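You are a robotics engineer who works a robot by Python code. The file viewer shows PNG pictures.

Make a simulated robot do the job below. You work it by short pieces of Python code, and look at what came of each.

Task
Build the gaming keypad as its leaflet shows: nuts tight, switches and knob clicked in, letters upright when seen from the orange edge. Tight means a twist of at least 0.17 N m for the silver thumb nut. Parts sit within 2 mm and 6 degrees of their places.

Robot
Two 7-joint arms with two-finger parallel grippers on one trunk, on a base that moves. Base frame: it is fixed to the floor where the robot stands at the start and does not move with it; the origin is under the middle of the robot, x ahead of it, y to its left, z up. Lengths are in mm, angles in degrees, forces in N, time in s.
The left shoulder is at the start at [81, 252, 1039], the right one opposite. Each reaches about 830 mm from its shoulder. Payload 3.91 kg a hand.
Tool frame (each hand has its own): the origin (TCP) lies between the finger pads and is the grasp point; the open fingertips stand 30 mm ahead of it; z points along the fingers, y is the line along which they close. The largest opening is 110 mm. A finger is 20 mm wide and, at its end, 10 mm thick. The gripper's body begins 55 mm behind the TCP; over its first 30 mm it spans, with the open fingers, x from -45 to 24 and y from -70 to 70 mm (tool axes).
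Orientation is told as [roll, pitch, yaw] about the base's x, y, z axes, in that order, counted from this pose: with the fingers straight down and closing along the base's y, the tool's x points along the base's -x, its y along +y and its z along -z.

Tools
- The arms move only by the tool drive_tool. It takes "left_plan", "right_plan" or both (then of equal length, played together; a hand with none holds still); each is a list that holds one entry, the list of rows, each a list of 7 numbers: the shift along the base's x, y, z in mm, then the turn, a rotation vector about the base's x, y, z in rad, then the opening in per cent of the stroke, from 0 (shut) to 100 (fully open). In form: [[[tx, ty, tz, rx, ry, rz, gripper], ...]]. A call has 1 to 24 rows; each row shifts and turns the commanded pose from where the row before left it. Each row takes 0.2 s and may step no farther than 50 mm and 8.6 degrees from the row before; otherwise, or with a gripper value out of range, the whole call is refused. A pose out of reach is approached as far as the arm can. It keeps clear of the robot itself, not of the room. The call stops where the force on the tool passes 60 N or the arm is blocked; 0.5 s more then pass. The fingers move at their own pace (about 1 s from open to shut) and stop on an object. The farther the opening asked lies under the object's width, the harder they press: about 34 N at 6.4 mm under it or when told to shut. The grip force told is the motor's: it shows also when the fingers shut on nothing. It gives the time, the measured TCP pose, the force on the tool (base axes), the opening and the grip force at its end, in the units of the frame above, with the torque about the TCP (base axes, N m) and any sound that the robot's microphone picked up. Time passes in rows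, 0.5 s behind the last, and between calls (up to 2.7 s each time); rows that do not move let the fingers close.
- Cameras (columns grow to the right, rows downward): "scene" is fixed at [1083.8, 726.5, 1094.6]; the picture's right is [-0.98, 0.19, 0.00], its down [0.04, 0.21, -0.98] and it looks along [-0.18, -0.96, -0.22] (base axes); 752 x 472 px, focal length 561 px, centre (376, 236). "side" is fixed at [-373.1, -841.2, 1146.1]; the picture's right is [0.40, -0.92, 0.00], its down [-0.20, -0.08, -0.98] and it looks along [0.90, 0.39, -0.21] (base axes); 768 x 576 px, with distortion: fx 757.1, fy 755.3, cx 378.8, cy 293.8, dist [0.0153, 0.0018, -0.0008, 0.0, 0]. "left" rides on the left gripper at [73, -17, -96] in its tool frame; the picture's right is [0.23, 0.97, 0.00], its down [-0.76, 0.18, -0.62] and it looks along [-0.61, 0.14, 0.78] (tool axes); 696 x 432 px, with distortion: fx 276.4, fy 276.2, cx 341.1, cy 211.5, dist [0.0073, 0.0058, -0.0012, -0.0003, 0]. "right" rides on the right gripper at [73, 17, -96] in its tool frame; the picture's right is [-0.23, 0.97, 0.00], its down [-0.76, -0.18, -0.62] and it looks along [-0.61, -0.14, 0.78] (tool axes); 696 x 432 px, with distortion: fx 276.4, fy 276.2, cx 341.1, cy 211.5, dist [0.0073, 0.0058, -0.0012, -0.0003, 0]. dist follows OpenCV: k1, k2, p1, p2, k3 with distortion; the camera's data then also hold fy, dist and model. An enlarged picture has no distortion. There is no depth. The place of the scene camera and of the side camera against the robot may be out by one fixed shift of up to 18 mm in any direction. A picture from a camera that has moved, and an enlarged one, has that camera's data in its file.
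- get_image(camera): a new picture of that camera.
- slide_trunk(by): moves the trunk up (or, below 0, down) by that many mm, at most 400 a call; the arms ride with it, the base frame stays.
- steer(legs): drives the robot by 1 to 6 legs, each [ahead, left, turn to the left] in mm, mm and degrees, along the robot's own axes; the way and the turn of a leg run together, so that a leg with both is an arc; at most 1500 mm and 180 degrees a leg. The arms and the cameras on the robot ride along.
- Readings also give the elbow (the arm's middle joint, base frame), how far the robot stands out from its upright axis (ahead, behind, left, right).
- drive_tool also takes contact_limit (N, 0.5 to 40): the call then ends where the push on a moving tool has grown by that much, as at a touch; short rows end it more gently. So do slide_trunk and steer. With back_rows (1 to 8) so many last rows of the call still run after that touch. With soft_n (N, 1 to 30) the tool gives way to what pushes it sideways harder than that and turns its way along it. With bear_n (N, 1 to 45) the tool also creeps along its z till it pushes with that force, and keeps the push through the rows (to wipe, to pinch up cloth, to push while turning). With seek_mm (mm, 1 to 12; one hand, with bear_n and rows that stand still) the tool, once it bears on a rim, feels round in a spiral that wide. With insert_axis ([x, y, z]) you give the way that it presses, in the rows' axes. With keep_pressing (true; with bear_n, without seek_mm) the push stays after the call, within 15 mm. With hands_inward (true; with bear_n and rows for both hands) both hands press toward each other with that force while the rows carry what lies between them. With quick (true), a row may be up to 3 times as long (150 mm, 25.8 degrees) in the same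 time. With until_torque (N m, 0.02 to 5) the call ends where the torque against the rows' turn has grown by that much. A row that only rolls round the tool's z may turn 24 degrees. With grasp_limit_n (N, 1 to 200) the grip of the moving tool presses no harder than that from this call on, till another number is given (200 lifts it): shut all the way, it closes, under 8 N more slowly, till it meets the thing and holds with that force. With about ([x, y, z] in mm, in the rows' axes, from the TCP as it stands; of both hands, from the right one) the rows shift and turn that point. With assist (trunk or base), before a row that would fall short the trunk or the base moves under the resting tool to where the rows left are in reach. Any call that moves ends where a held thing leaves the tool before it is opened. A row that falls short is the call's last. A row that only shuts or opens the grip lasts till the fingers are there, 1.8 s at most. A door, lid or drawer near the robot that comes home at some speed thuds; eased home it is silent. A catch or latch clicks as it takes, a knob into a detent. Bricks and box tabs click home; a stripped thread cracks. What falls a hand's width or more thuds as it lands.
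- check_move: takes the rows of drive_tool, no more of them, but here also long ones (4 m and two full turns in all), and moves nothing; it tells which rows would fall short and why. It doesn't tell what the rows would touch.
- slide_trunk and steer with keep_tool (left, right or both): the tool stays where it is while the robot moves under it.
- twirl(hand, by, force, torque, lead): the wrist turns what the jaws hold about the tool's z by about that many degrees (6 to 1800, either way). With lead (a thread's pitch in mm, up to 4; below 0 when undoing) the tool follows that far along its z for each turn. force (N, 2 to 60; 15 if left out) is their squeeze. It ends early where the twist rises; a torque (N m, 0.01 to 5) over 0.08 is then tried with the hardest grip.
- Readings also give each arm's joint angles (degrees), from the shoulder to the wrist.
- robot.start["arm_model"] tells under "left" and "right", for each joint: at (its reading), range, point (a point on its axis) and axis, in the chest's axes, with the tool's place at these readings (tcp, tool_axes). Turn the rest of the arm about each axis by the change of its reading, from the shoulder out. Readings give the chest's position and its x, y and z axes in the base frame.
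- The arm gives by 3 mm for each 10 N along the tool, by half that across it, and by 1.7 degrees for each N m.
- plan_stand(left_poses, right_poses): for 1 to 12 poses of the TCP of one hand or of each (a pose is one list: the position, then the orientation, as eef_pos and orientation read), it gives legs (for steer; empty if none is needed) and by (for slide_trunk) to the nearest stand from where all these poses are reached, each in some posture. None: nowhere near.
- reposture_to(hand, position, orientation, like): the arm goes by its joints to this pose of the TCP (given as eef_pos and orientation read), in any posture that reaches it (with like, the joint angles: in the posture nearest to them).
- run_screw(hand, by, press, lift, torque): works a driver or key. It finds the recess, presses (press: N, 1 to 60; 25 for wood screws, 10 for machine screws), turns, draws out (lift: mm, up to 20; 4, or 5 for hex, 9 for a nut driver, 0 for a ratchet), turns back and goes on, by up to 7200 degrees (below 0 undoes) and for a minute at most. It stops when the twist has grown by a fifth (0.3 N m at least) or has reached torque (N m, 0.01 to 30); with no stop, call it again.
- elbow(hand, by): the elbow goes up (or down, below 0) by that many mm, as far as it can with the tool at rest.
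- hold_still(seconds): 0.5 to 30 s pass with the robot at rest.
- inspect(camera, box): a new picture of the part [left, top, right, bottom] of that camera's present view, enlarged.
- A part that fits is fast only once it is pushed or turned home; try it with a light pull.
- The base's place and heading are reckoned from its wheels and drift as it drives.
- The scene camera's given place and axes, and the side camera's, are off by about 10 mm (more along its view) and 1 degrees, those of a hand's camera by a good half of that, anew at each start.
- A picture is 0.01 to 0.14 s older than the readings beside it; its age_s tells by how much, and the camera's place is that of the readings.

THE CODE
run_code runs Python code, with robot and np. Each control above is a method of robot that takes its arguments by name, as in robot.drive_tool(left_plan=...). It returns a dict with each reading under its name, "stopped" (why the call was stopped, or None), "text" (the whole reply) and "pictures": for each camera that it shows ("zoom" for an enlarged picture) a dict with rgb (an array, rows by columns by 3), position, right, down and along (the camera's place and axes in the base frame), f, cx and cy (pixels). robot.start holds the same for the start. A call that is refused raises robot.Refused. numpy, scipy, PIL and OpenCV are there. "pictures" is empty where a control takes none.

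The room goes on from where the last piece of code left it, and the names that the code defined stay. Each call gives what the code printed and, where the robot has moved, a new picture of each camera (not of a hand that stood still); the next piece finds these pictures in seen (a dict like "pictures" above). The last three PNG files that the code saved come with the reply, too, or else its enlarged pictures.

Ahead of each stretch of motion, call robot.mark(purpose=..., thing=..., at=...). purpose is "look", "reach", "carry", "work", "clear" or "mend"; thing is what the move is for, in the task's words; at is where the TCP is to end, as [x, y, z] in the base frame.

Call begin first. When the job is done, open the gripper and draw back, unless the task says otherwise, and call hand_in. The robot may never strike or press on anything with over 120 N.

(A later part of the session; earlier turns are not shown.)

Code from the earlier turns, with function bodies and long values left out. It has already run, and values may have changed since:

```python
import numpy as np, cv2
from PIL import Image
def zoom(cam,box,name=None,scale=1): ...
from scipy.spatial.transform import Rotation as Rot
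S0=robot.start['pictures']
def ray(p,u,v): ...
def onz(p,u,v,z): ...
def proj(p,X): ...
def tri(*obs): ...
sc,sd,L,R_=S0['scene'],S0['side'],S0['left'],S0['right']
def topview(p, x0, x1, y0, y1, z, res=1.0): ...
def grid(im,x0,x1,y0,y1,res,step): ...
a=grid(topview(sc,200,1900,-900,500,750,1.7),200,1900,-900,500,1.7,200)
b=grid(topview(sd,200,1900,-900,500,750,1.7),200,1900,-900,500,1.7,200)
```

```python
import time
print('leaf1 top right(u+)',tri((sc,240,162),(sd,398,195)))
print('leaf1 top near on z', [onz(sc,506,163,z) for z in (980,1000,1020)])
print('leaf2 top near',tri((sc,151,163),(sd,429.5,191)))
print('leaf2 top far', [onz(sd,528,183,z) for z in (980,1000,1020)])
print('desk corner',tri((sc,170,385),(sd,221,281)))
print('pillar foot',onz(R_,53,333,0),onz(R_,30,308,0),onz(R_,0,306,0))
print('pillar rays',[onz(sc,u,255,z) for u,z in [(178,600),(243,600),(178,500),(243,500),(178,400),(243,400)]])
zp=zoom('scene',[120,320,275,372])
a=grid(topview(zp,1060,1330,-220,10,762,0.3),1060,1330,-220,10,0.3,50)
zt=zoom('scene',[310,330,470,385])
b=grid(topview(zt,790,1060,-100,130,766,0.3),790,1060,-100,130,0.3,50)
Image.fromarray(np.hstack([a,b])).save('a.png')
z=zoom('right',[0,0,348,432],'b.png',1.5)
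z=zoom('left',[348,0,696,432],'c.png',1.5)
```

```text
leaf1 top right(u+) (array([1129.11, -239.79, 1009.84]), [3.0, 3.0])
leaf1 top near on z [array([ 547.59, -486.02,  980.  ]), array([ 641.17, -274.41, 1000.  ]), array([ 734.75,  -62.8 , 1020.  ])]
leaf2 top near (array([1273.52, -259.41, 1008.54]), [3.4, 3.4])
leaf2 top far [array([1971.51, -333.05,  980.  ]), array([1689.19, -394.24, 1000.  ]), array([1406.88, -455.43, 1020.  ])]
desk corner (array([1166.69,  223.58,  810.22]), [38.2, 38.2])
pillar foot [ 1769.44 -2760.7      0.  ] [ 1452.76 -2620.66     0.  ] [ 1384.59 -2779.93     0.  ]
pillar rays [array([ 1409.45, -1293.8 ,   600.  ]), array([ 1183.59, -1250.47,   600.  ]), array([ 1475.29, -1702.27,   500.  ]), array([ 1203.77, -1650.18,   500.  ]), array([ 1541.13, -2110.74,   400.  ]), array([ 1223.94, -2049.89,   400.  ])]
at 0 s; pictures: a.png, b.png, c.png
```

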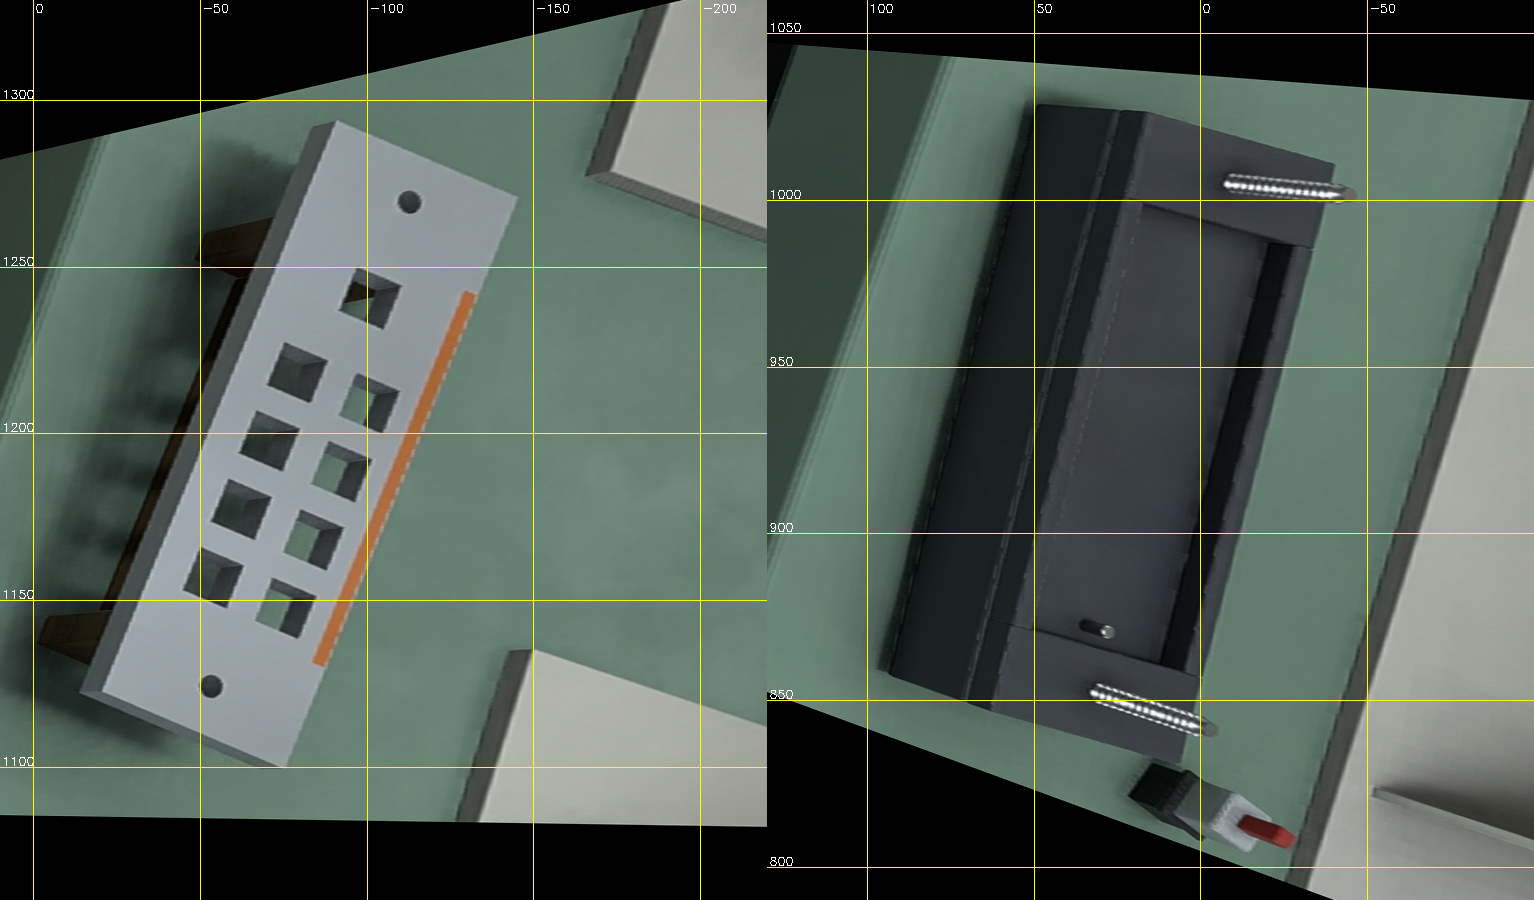

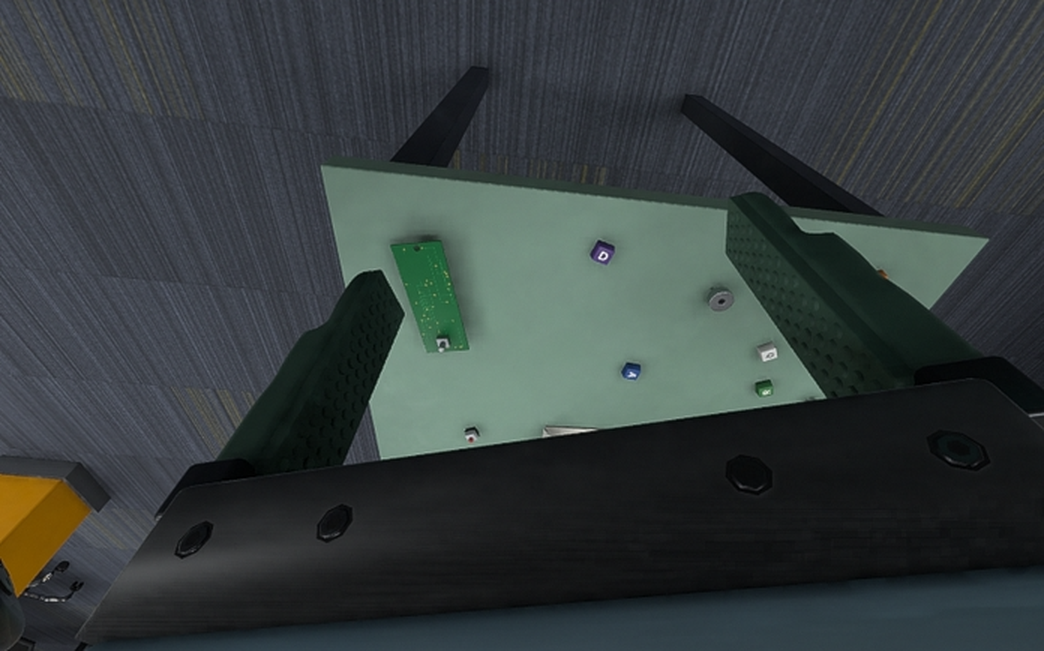

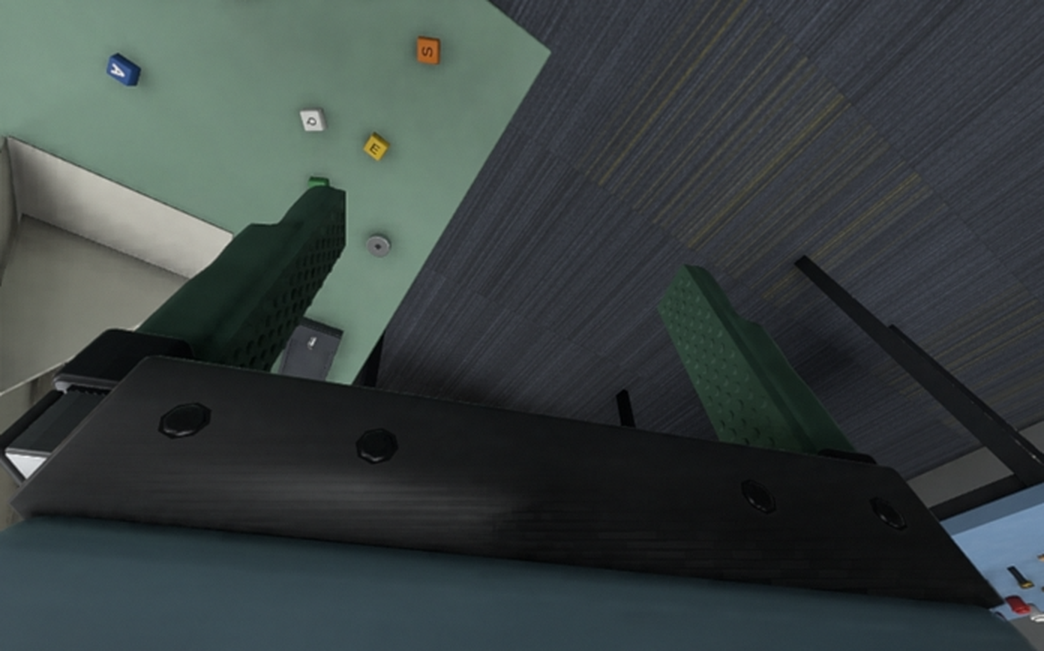

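```python
print('left cam leg A',onz(L,537,174,0),'leg B',onz(L,416,261,0), 'blue table',onz(L,628,348,750),onz(L,696,322,750))
print('table legs',onz(R_,301,46,0),onz(R_,442,66,0))
for z in (740,750,760,770):
    print(z,'desk',onz(sc,170,385,z),onz(sc,0,373,z),onz(sc,72,472,z), '| side',onz(sd,221,281,z), 'far desk',onz(sd,725,305,z),onz(sd,768,296,z))
print('side legs', [onz(sd,u,v,0) for u,v in [(348,563),(445,507),(472,512),(628,576),(712,560),(615,432)]])
a=grid(topview(L,-200,2600,-1000,2000,0,3.5),-200,2600,-1000,2000,3.5,200)
b=grid(topview(R_,-200,2600,-2600,400,0,3.5),-200,2600,-2600,400,3.5,200)
Image.fromarray(np.hstack([a,b])).save('a.png')
z=zoom('side',[300,280,768,576],'b.png',1.5)
z=zoom('side',[0,30,400,400],'c.png',1.5)
```

```text
left cam leg A [ 947.79 1240.46    0.  ] leg B [1661.03  921.33    0.  ] blue table [1117.68 1197.53  750.  ] [ 954.55 1237.13  750.  ]
table legs [ 371.62 -312.64    0.  ] [546.58 160.09   0.  ]
740 desk [1223.65    2.01  740.  ] [1461.57  -79.36  740.  ] [1290.49  177.01  740.  ] | side [1307.88  347.69  740.  ] far desk [1534.03 -901.47  740.  ] [1681.37 -999.24  740.  ]
750 desk [1219.71   22.44  750.  ] [1450.91  -56.63  750.  ] [1284.67  192.51  750.  ] | side [1266.49  318.41  750.  ] far desk [1487.07 -899.99  750.  ] [1630.78 -995.35  750.  ]
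760 desk [1215.76   42.87  760.  ] [1440.26  -33.91  760.  ] [1278.84  208.    760.  ] | side [1225.09  289.14  760.  ] far desk [1440.1  -898.51  760.  ] [1580.19 -991.46  760.  ]
770 desk [1211.82   63.3   770.  ] [1429.61  -11.18  770.  ] [1273.01  223.5   770.  ] | side [1183.7   259.86  770.  ] far desk [1393.14 -897.02  770.  ] [1529.6  -987.57  770.  ]
side legs [array([1281.38,  -39.27,    0.  ]), array([1677.71, -181.53,    0.  ]), array([1680.68, -266.92,    0.  ]), array([1517.39, -735.92,    0.  ]), array([1686.69, -936.22,    0.  ]), array([2499.82, -594.75,    0.  ])]
at 0 s; pictures: a.png, b.png, c.png
```

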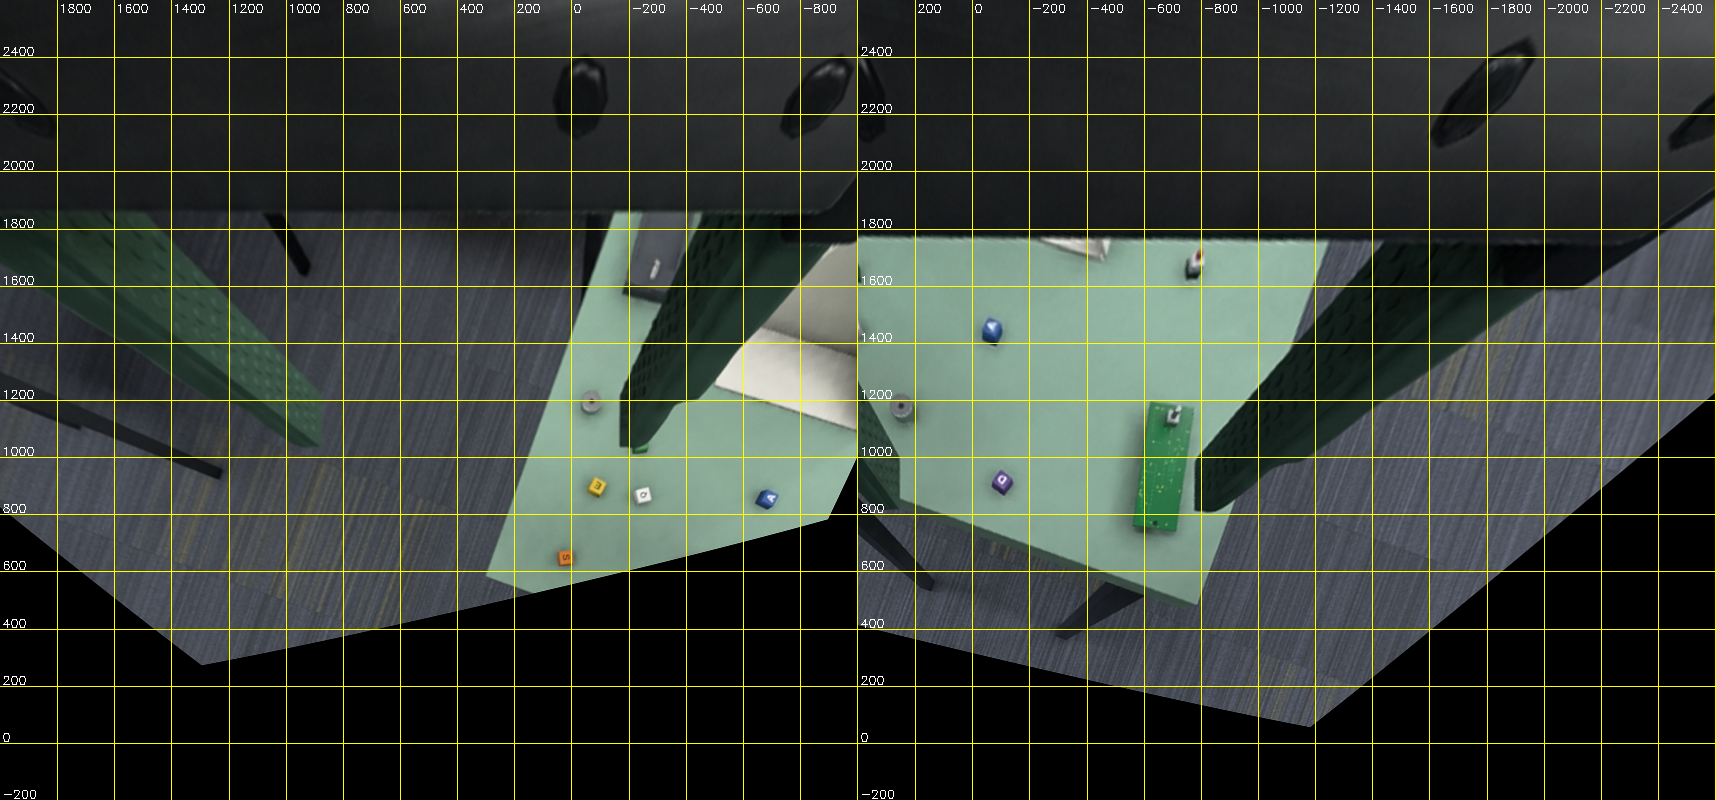

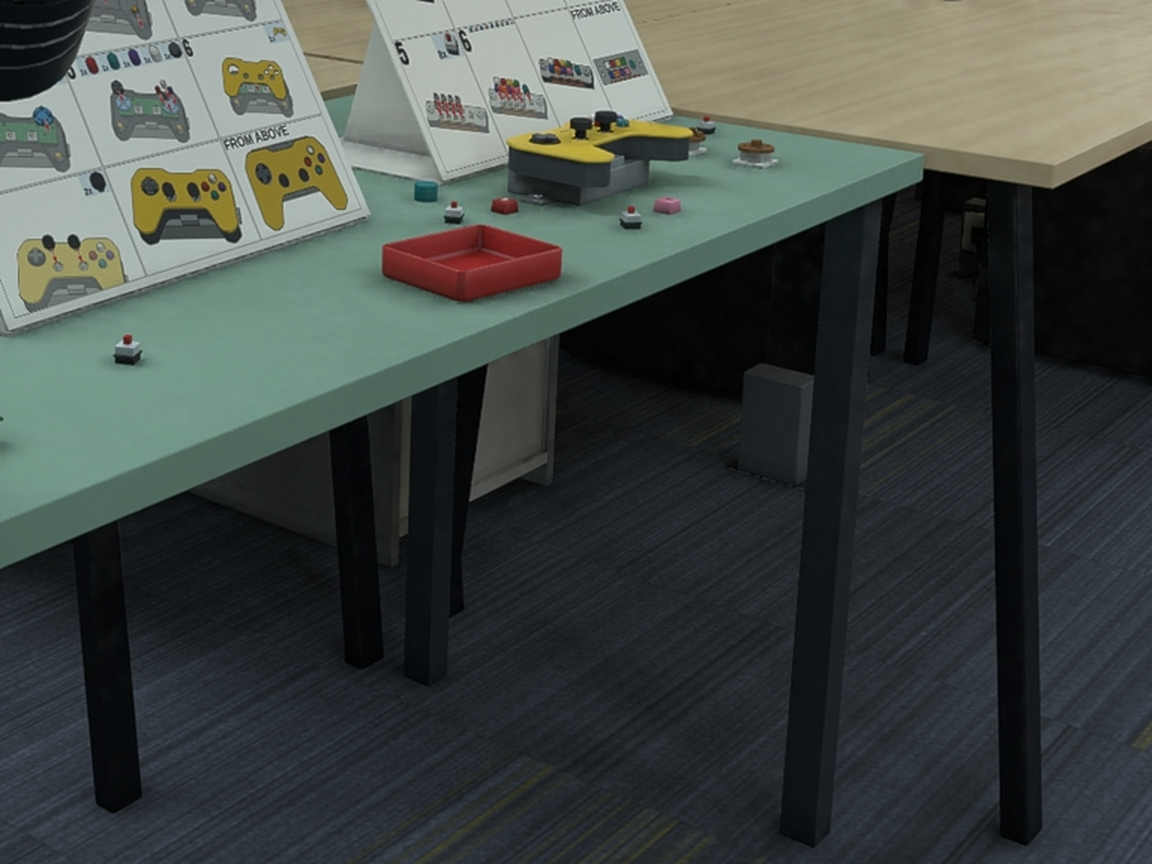

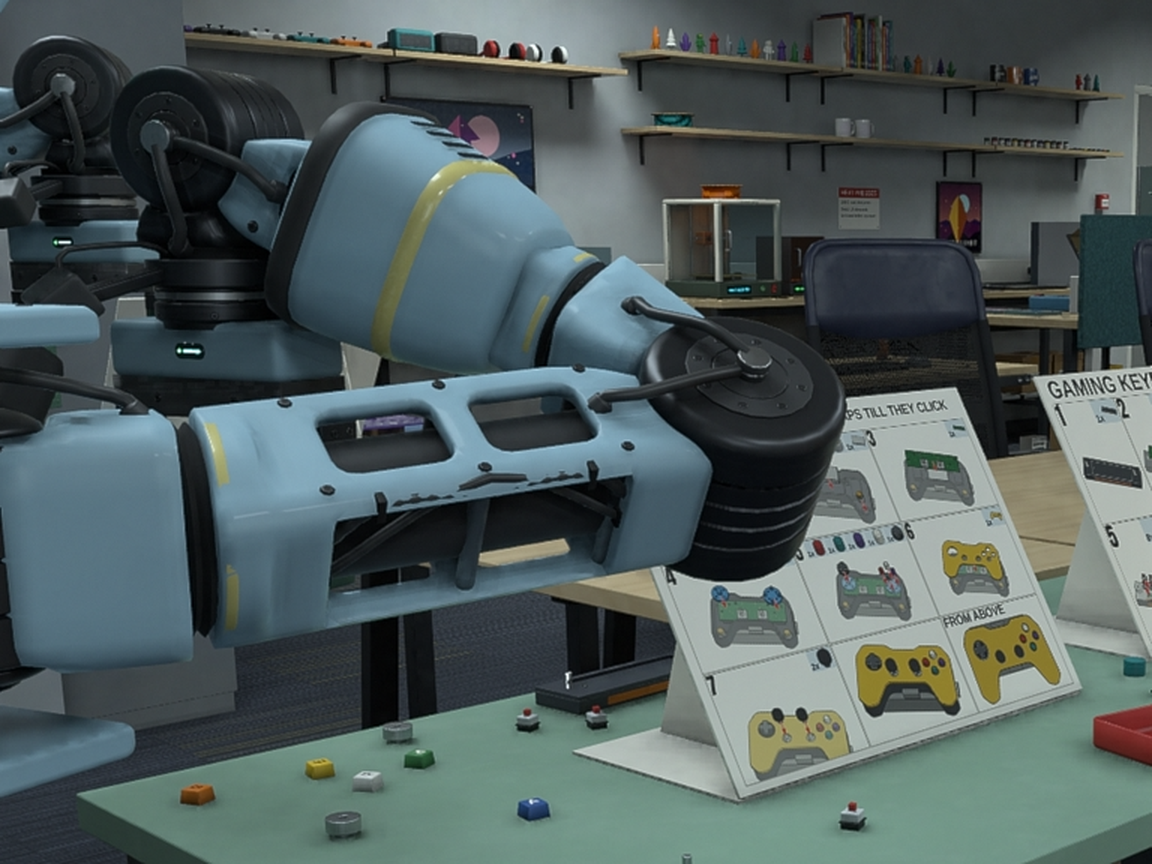

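```python
zpcb=zoom('right',[210,150,342,240],'a.png',1.8)
zf1=zoom('right',[170,165,286,237],'b.png',1.5)
zf2=zoom('right',[450,115,566,187],'c.png',1.5)
for z in (zpcb,zf1): print({k:v for k,v in z.items() if k!='rgb'},z['rgb'].shape)
```

```text
{'position': array([ 254.4, -146.4, 1103.7]), 'right': array([0.23, 0.97, 0.  ]), 'down': array([ 0.76, -0.18,  0.62]), 'along': array([ 0.61, -0.14, -0.78]), 'f': 1333.3, 'cx': 661.2, 'cy': 296.4, 'age_s': 0.046} (434, 696, 3)
{'position': array([ 254.4, -146.4, 1103.7]), 'right': array([0.23, 0.97, 0.  ]), 'down': array([ 0.76, -0.18,  0.62]), 'along': array([ 0.61, -0.14, -0.78]), 'f': 1667.0, 'cx': 1027.7, 'cy': 280.2, 'age_s': 0.046} (434, 696, 3)
at 0 s; pictures: a.png, b.png, c.png
```

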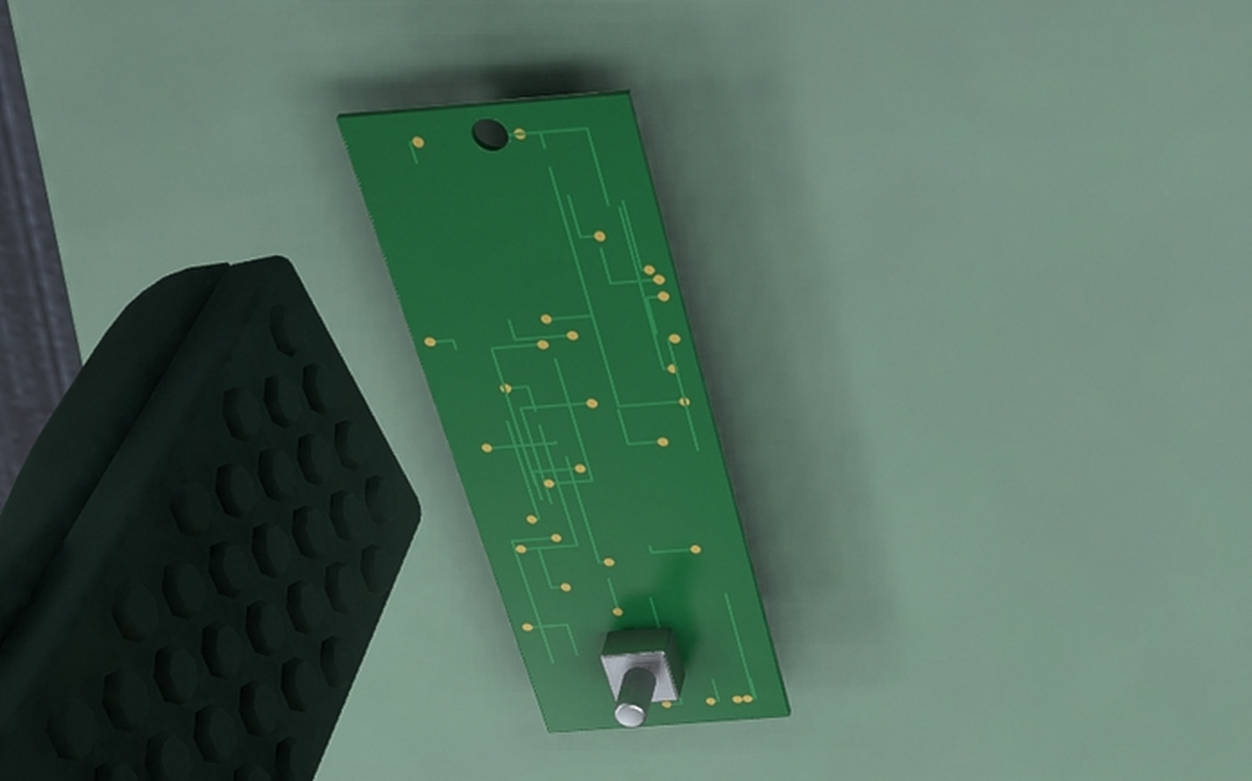

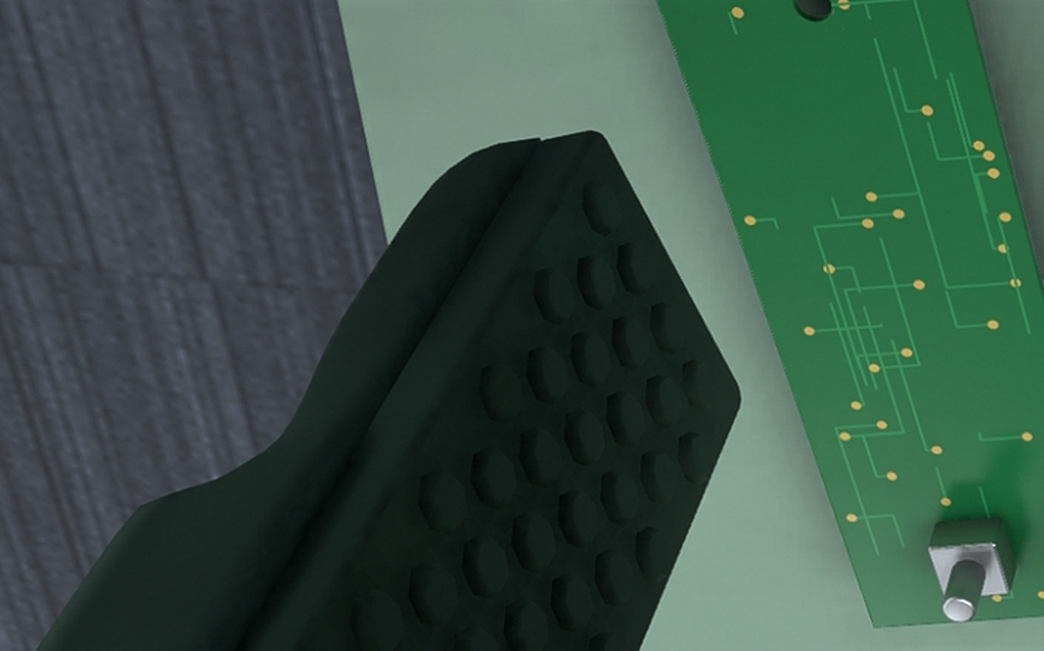

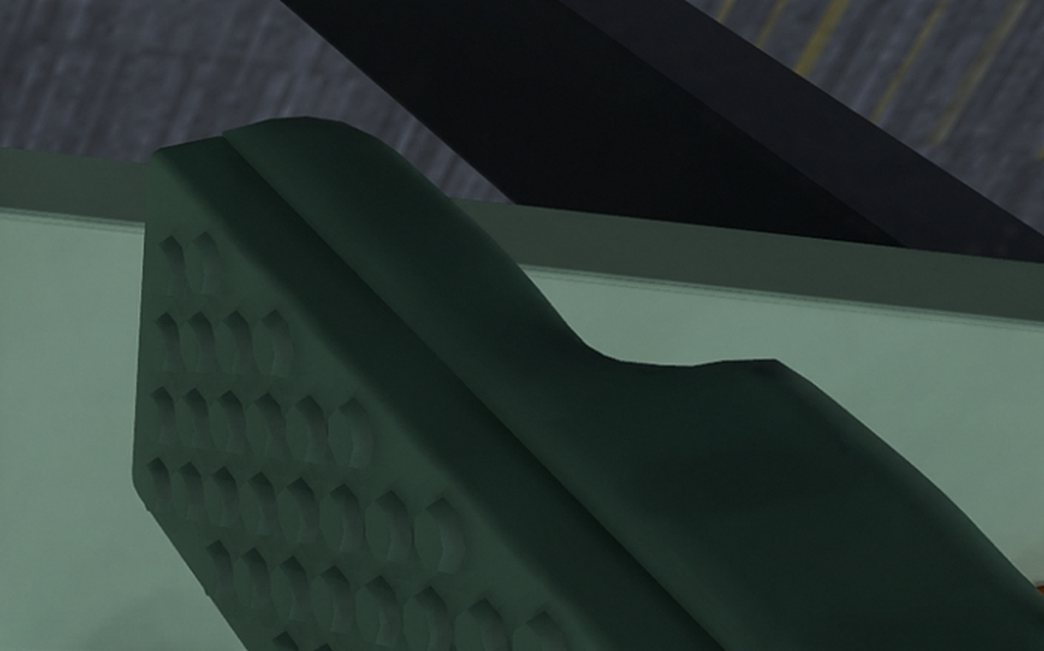

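```python
R0=np.diag([-1.,1.,-1.])
def Rtool(o): return Rot.from_euler('xyz',o,degrees=True).as_matrix()@R0
def camR(p): 
    M=np.stack([p['right'],p['down'],p['along']],1);U,_,V=np.linalg.svd(M);return U@V
st=robot.start
MOUNT={}
for h in ('left','right'):
    Rt=np.array(st['chest axes']).T@np.array(st['arm_model'][h]['tool_axes']).T
    p=S0[h]
    print(h,Rt.T@(p['position']-np.array(st[h+'_eef_pos'])),'\n',np.round(Rt.T@camR(p),4).tolist(), np.round(Rot.from_matrix(Rt@R0).as_euler('xyz',degrees=True),3))
    MOUNT[h]=(Rt.T@(p['position']-np.array(st[h+'_eef_pos'])),Rt.T@camR(p))
def tool2w(st,h,X): return np.array(st[h+'_eef_pos'])+np.array(X)@Rtool(st[h+'_orientation']).T
print(proj(zf1,tool2w(st,'right',[[10,-55,30],[-10,-55,30]]))*1.5,proj(zf2,tool2w(st,'right',[[10,55,30],[-10,55,30]]))*1.5)
zl1=zoom('left',[160,110,276,182],'a.png',1.5)
zl2=zoom('left',[410,160,526,232],'b.png',1.5)
print(proj(zl1,tool2w(st,'left',[[10,-55,30],[-10,-55,30]]))*1.5,proj(zl2,tool2w(st,'left',[[10,55,30],[-10,55,30]]))*1.5)
```

```text
left [ 72.68 -17.44 -95.65] 
 [[0.2272, -0.7619, -0.6065], [0.9738, 0.1783, 0.1409], [0.0008, -0.6226, 0.7825]] [0.03 0.05 0.02]
right [ 72.5   15.95 -96.35] 
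 [[-0.2274, -0.7611, -0.6075], [0.9738, -0.1779, -0.1417], [-0.0002, -0.6238, 0.7816]] [ 0.13 -0.07 -0.05]
[[606.17 104.11]
 [749.41 367.78]] [[ 14.98 141.41]
 [ 10.4  468.35]]
[[662.33 207.03]
 [664.8  533.39]] [[339.17 165.74]
 [194.05 428.84]]
at 0 s; pictures: a.png, b.png
```

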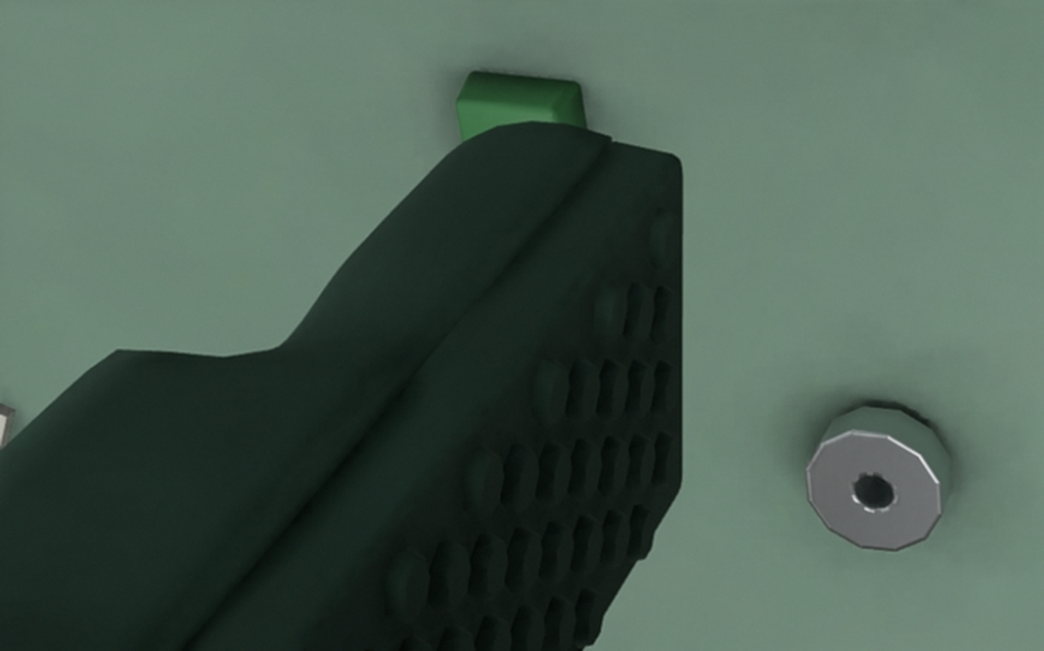

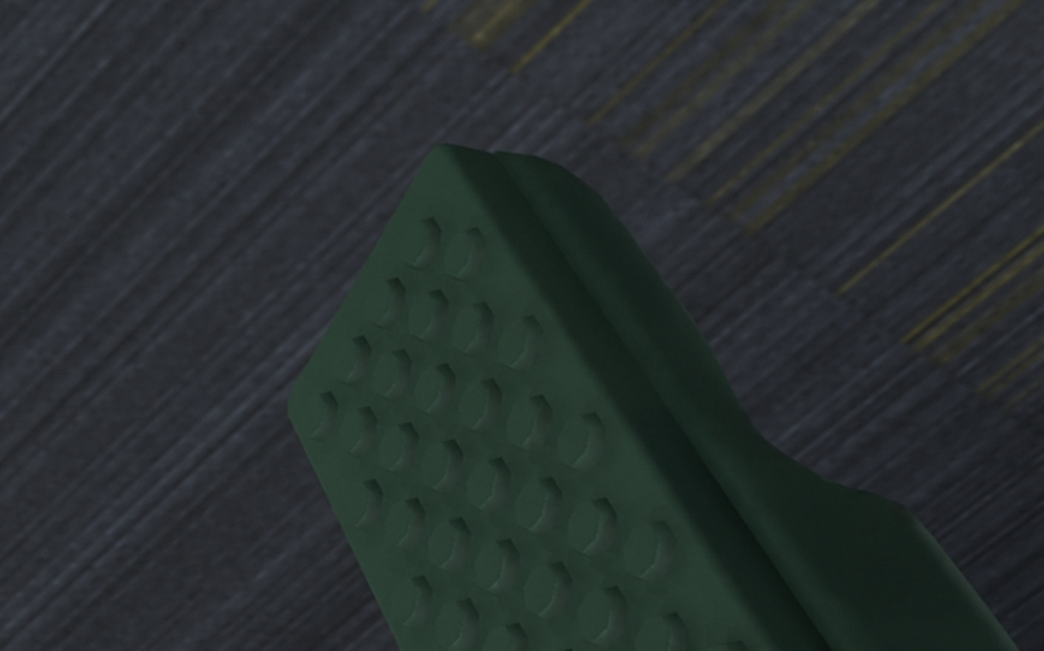

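```python
import pickle,os
SIZE={'scene':(752,472),'side':(768,576),'left':(696,432),'right':(696,432)}
def mosaic(cam,box,k=6):
    """sharp pinhole picture of box (pixels of cam's plain picture)"""
    W,H=SIZE[cam];p0=S0[cam];f=p0['f']*k
    l,t,r,b=box;l=max(l,0);t=max(t,0);r=min(r,W);b=min(b,H)
    tw,th=W/k,H/k
    nx=max(1,int(np.ceil((r-l-4)/(tw-4))));ny=max(1,int(np.ceil((b-t-4)/(th-4))))
    ow,oh=int((r-l)*k),int((b-t)*k)
    cx=(p0['cx']-l)*k;cy=(p0['cy']-t)*k
    acc=np.zeros((oh,ow,3),np.float32);wt=np.zeros((oh,ow,1),np.float32)
    for j in range(ny):
        for i in range(nx):
            x=l+((r-l-tw)*i/(nx-1) if nx>1 else (r-l-tw)/2);y=t+((b-t-th)*j/(ny-1) if ny>1 else (b-t-th)/2)
            x=min(max(x,0),W-tw);y=min(max(y,0),H-th)
            z=robot.inspect(camera=cam,box=[int(round(x)),int(round(y)),int(round(x+tw)),int(round(y+th))])['pictures']['zoom']
            s=f/z['f'];M=np.array([[s,0,cx-s*z['cx']],[0,s,cy-s*z['cy']]])
            h_,w_=z['rgb'].shape[:2]
            w=np.minimum.outer(np.minimum(np.arange(h_),np.arange(h_)[::-1]),np.minimum(np.arange(w_),np.arange(w_)[::-1])).astype(np.float32)
            w=np.clip(w-1,0,20)
            im=cv2.warpAffine(z['rgb'].astype(np.float32),M,(ow,oh),flags=cv2.INTER_LINEAR);w=cv2.warpAffine(w,M,(ow,oh))[...,None]
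            acc+=im*w;wt+=w
    out={a:z[a] for a in ('position','right','down','along')}
    out.update(rgb=np.clip(acc/np.maximum(wt,1e-6),0,255).astype(np.uint8),f=f,cx=cx,cy=cy,cam=cam)
    return out
t0=time.time()
V={}
V['sc0']=mosaic('scene',[0,140,752,420])
V['sd0']=mosaic('side',[0,170,700,510])
V['L0']=mosaic('left',[0,0,540,270])
V['R0']=mosaic('right',[160,90,660,310])
print(time.time()-t0)
Image.fromarray(V['R0']['rgb']).resize((1500,660)).save('a.png')
Image.fromarray(V['L0']['rgb']).resize((1620,810)).save('b.png')
Image.fromarray(V['sc0']['rgb'][800:1600,0:1500]).save('c.png')
```

```text
214.5541045665741
at 0 s; pictures: a.png, b.png, c.png
```

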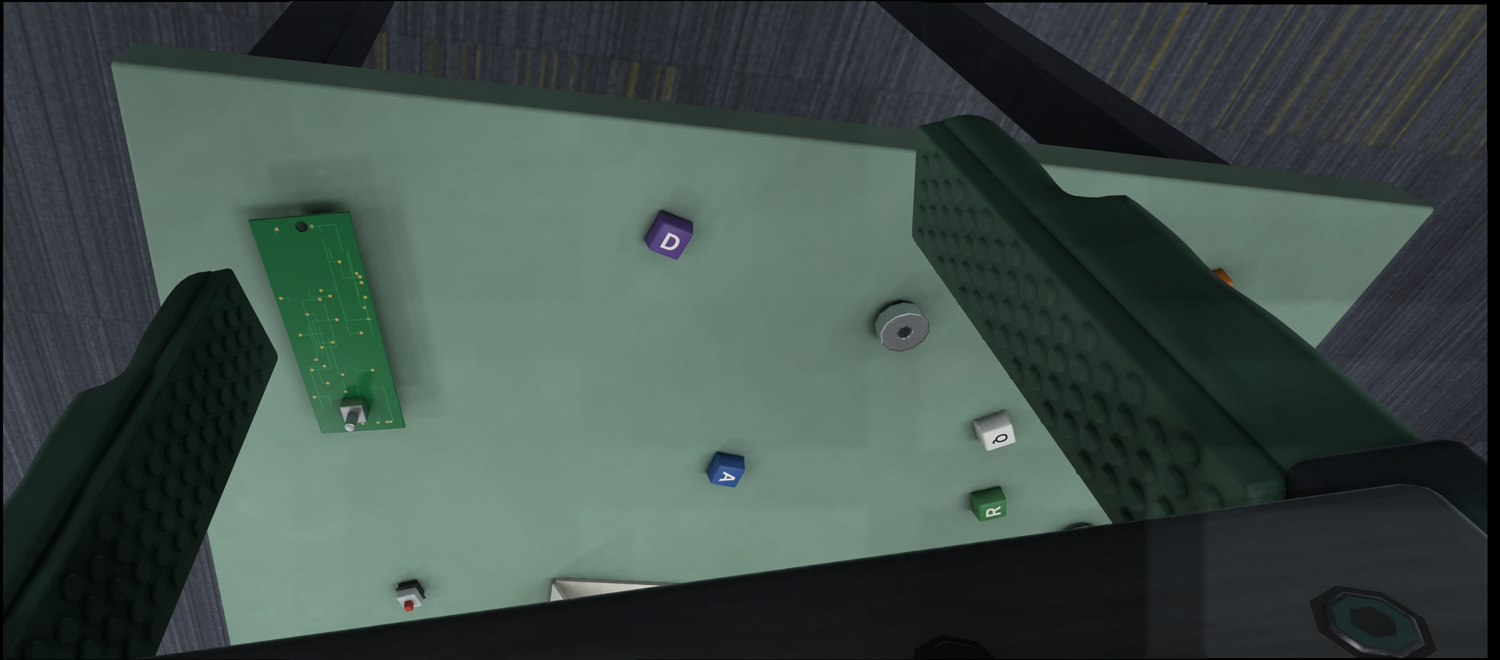

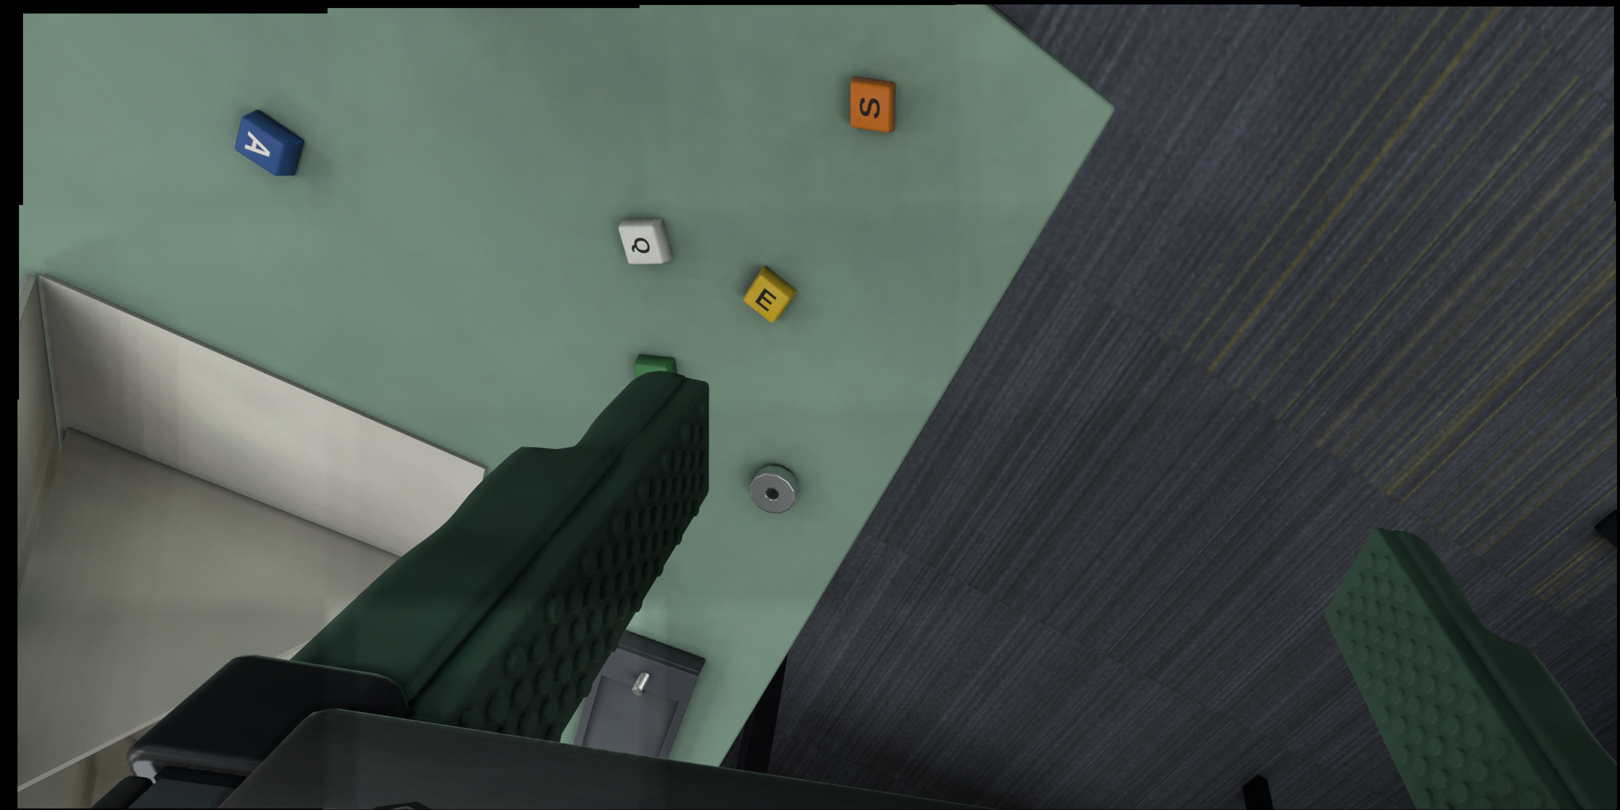

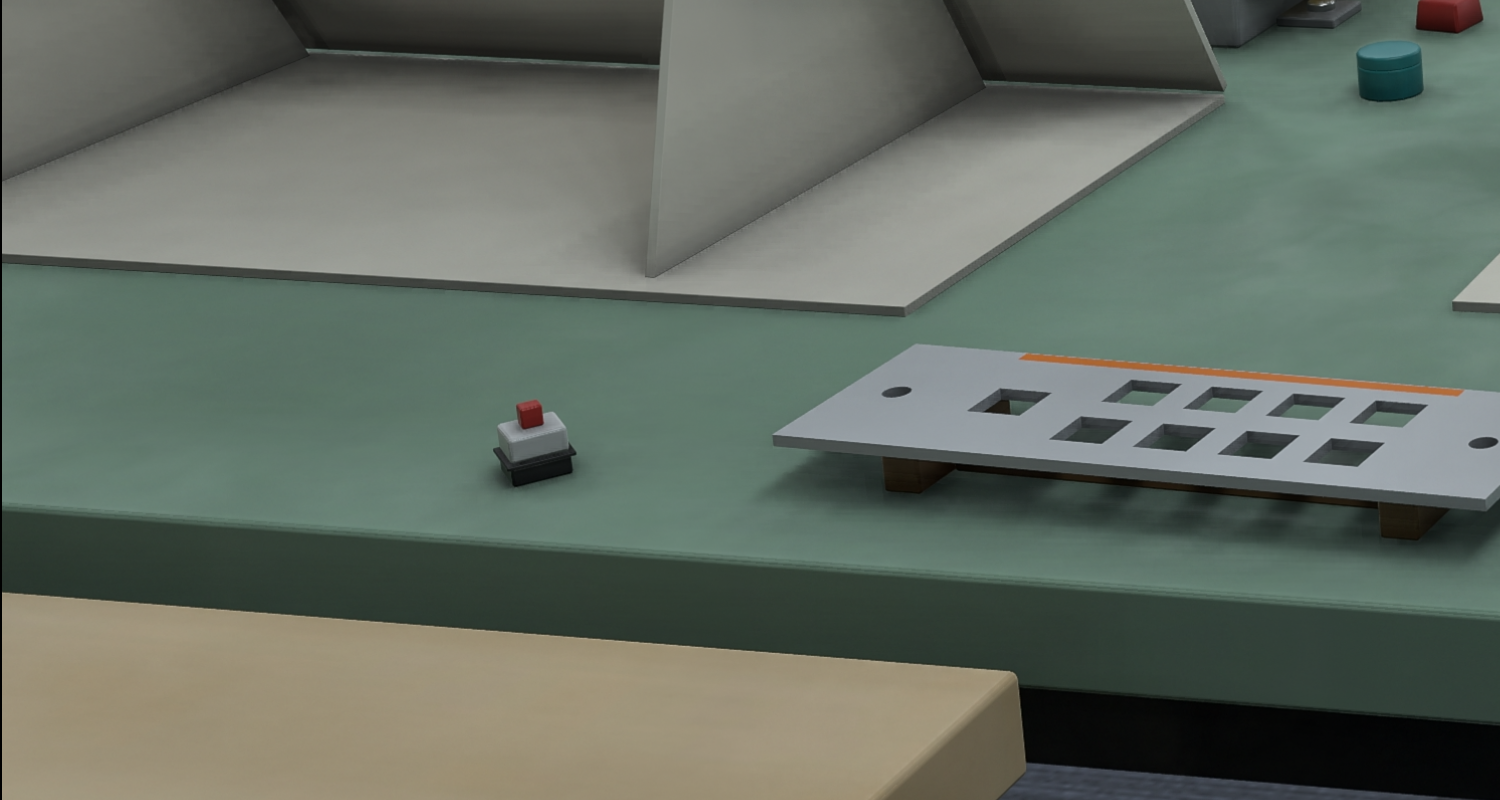

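```python
def crop(p,c,half=60,s=2,label=''):
    u,v=int(round(c[0])),int(round(c[1]))
    M=np.array([[s,0,-s*(u-half)],[0,s,-s*(v-half)]],float)
    im=cv2.warpAffine(p['rgb'],M,(2*half*s,2*half*s),flags=cv2.INTER_CUBIC)
    cv2.putText(im,label,(2,12),0,0.45,(255,255,0),1)
    return im
def sheet(ims,n,name):
    h=max(i.shape[0] for i in ims);w=max(i.shape[1] for i in ims)
    out=np.zeros((h*int(np.ceil(len(ims)/n)),w*n,3),np.uint8)
    for k,i in enumerate(ims): out[(k//n)*h:(k//n)*h+i.shape[0],(k%n)*w:(k%n)*w+i.shape[1]]=i
    Image.fromarray(out).save(name)
OFF={'sc0':(0,140),'sd0':(0,170),'L0':(0,0),'R0':(160,90)}
def tomos(vn,u,v):
    p=S0[V[vn]['cam']];o,d=ray(p,u,v);return proj(V[vn],o+d*500)[0]
rough={'S':{'sc0':(708,370),'sd0':(70,367),'L0':(289,34)},
'A':{'sc0':(566,311),'sd0':(214.5,373),'L0':(84,47),'R0':(402.3,249)},
'Q':{'sc0':(615,346.5),'sd0':(143.5,361.5),'L0':(212.5,81),'R0':(493.5,236)},
'E':{'sc0':(631,363),'sd0':(123,356),'L0':(255,99)},
'R':{'sc0':(576,350.5),'sd0':(166,352),'R0':(491.5,260.5)},
'D':{'sc0':(647.5,301.5),'sd0':(155,406.5),'R0':(383.5,170.5)},
'W':{'sc0':(241.5,273),'sd0':(504.5,319)},
'n1':{'sc0':(566,370.5),'sd0':(136,340.5),'L0':(257.5,164)},
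'n2':{'sc0':(646.5,326.5),'sd0':(133,379.5),'R0':(461.5,200.7)},
's1':{'sc0':(493,349),'sd0':(212,335)},'s2':{'sc0':(462,337),'sd0':(241.5,334)},
's4':{'sd0':(351.5,375),'R0':(296,292)},'s5':{'sc0':(265.5,273.5),'sd0':(484,321)},'s6':{'sc0':(248,257.5),'sd0':(555.5,323.5)}}
def blob(p,c,kind,half=22):
    u,v=int(round(c[0])),int(round(c[1]));im=p['rgb'][v-half:v+half,u-half:u+half].astype(float)
    g=im.mean(2)
    if kind=='red': w=np.clip((im[...,0]-np.maximum(im[...,1],im[...,2]))/(im[...,0]+10)-0.25,0,0.15)
    elif kind=='white': m=im.min(2);w=np.clip(m-(0.7*np.percentile(m,99.5)),0,None)
    else: m=im.max(2);lo=np.percentile(m,0.5);w=np.clip(lo+0.35*(np.median(m)-lo)-m,0,None)
    Y,X=np.mgrid[v-half:v+half,u-half:u+half]
    return np.array([(w*X).sum(),(w*Y).sum()])/w.sum()
OBS={};ims=[]
for n,d in rough.items():
    for vn,(u,v) in d.items():
        kind='red' if n[0]=='s' else ('white' if n in 'ARDW' else 'dark')
        c=tomos(vn,u,v)
        hf=24 if vn in('L0','R0') else 16
        for _ in range(3): c=blob(V[vn],c,kind,hf)
        OBS[(n,vn)]=c
        im=crop(V[vn],c,50,2,n+vn);cv2.circle(im,(100,100),2,(0,255,255),-1);ims.append(im)
sheet(ims,8,'a.png')
```

```text
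at 0 s; pictures: a.png
```

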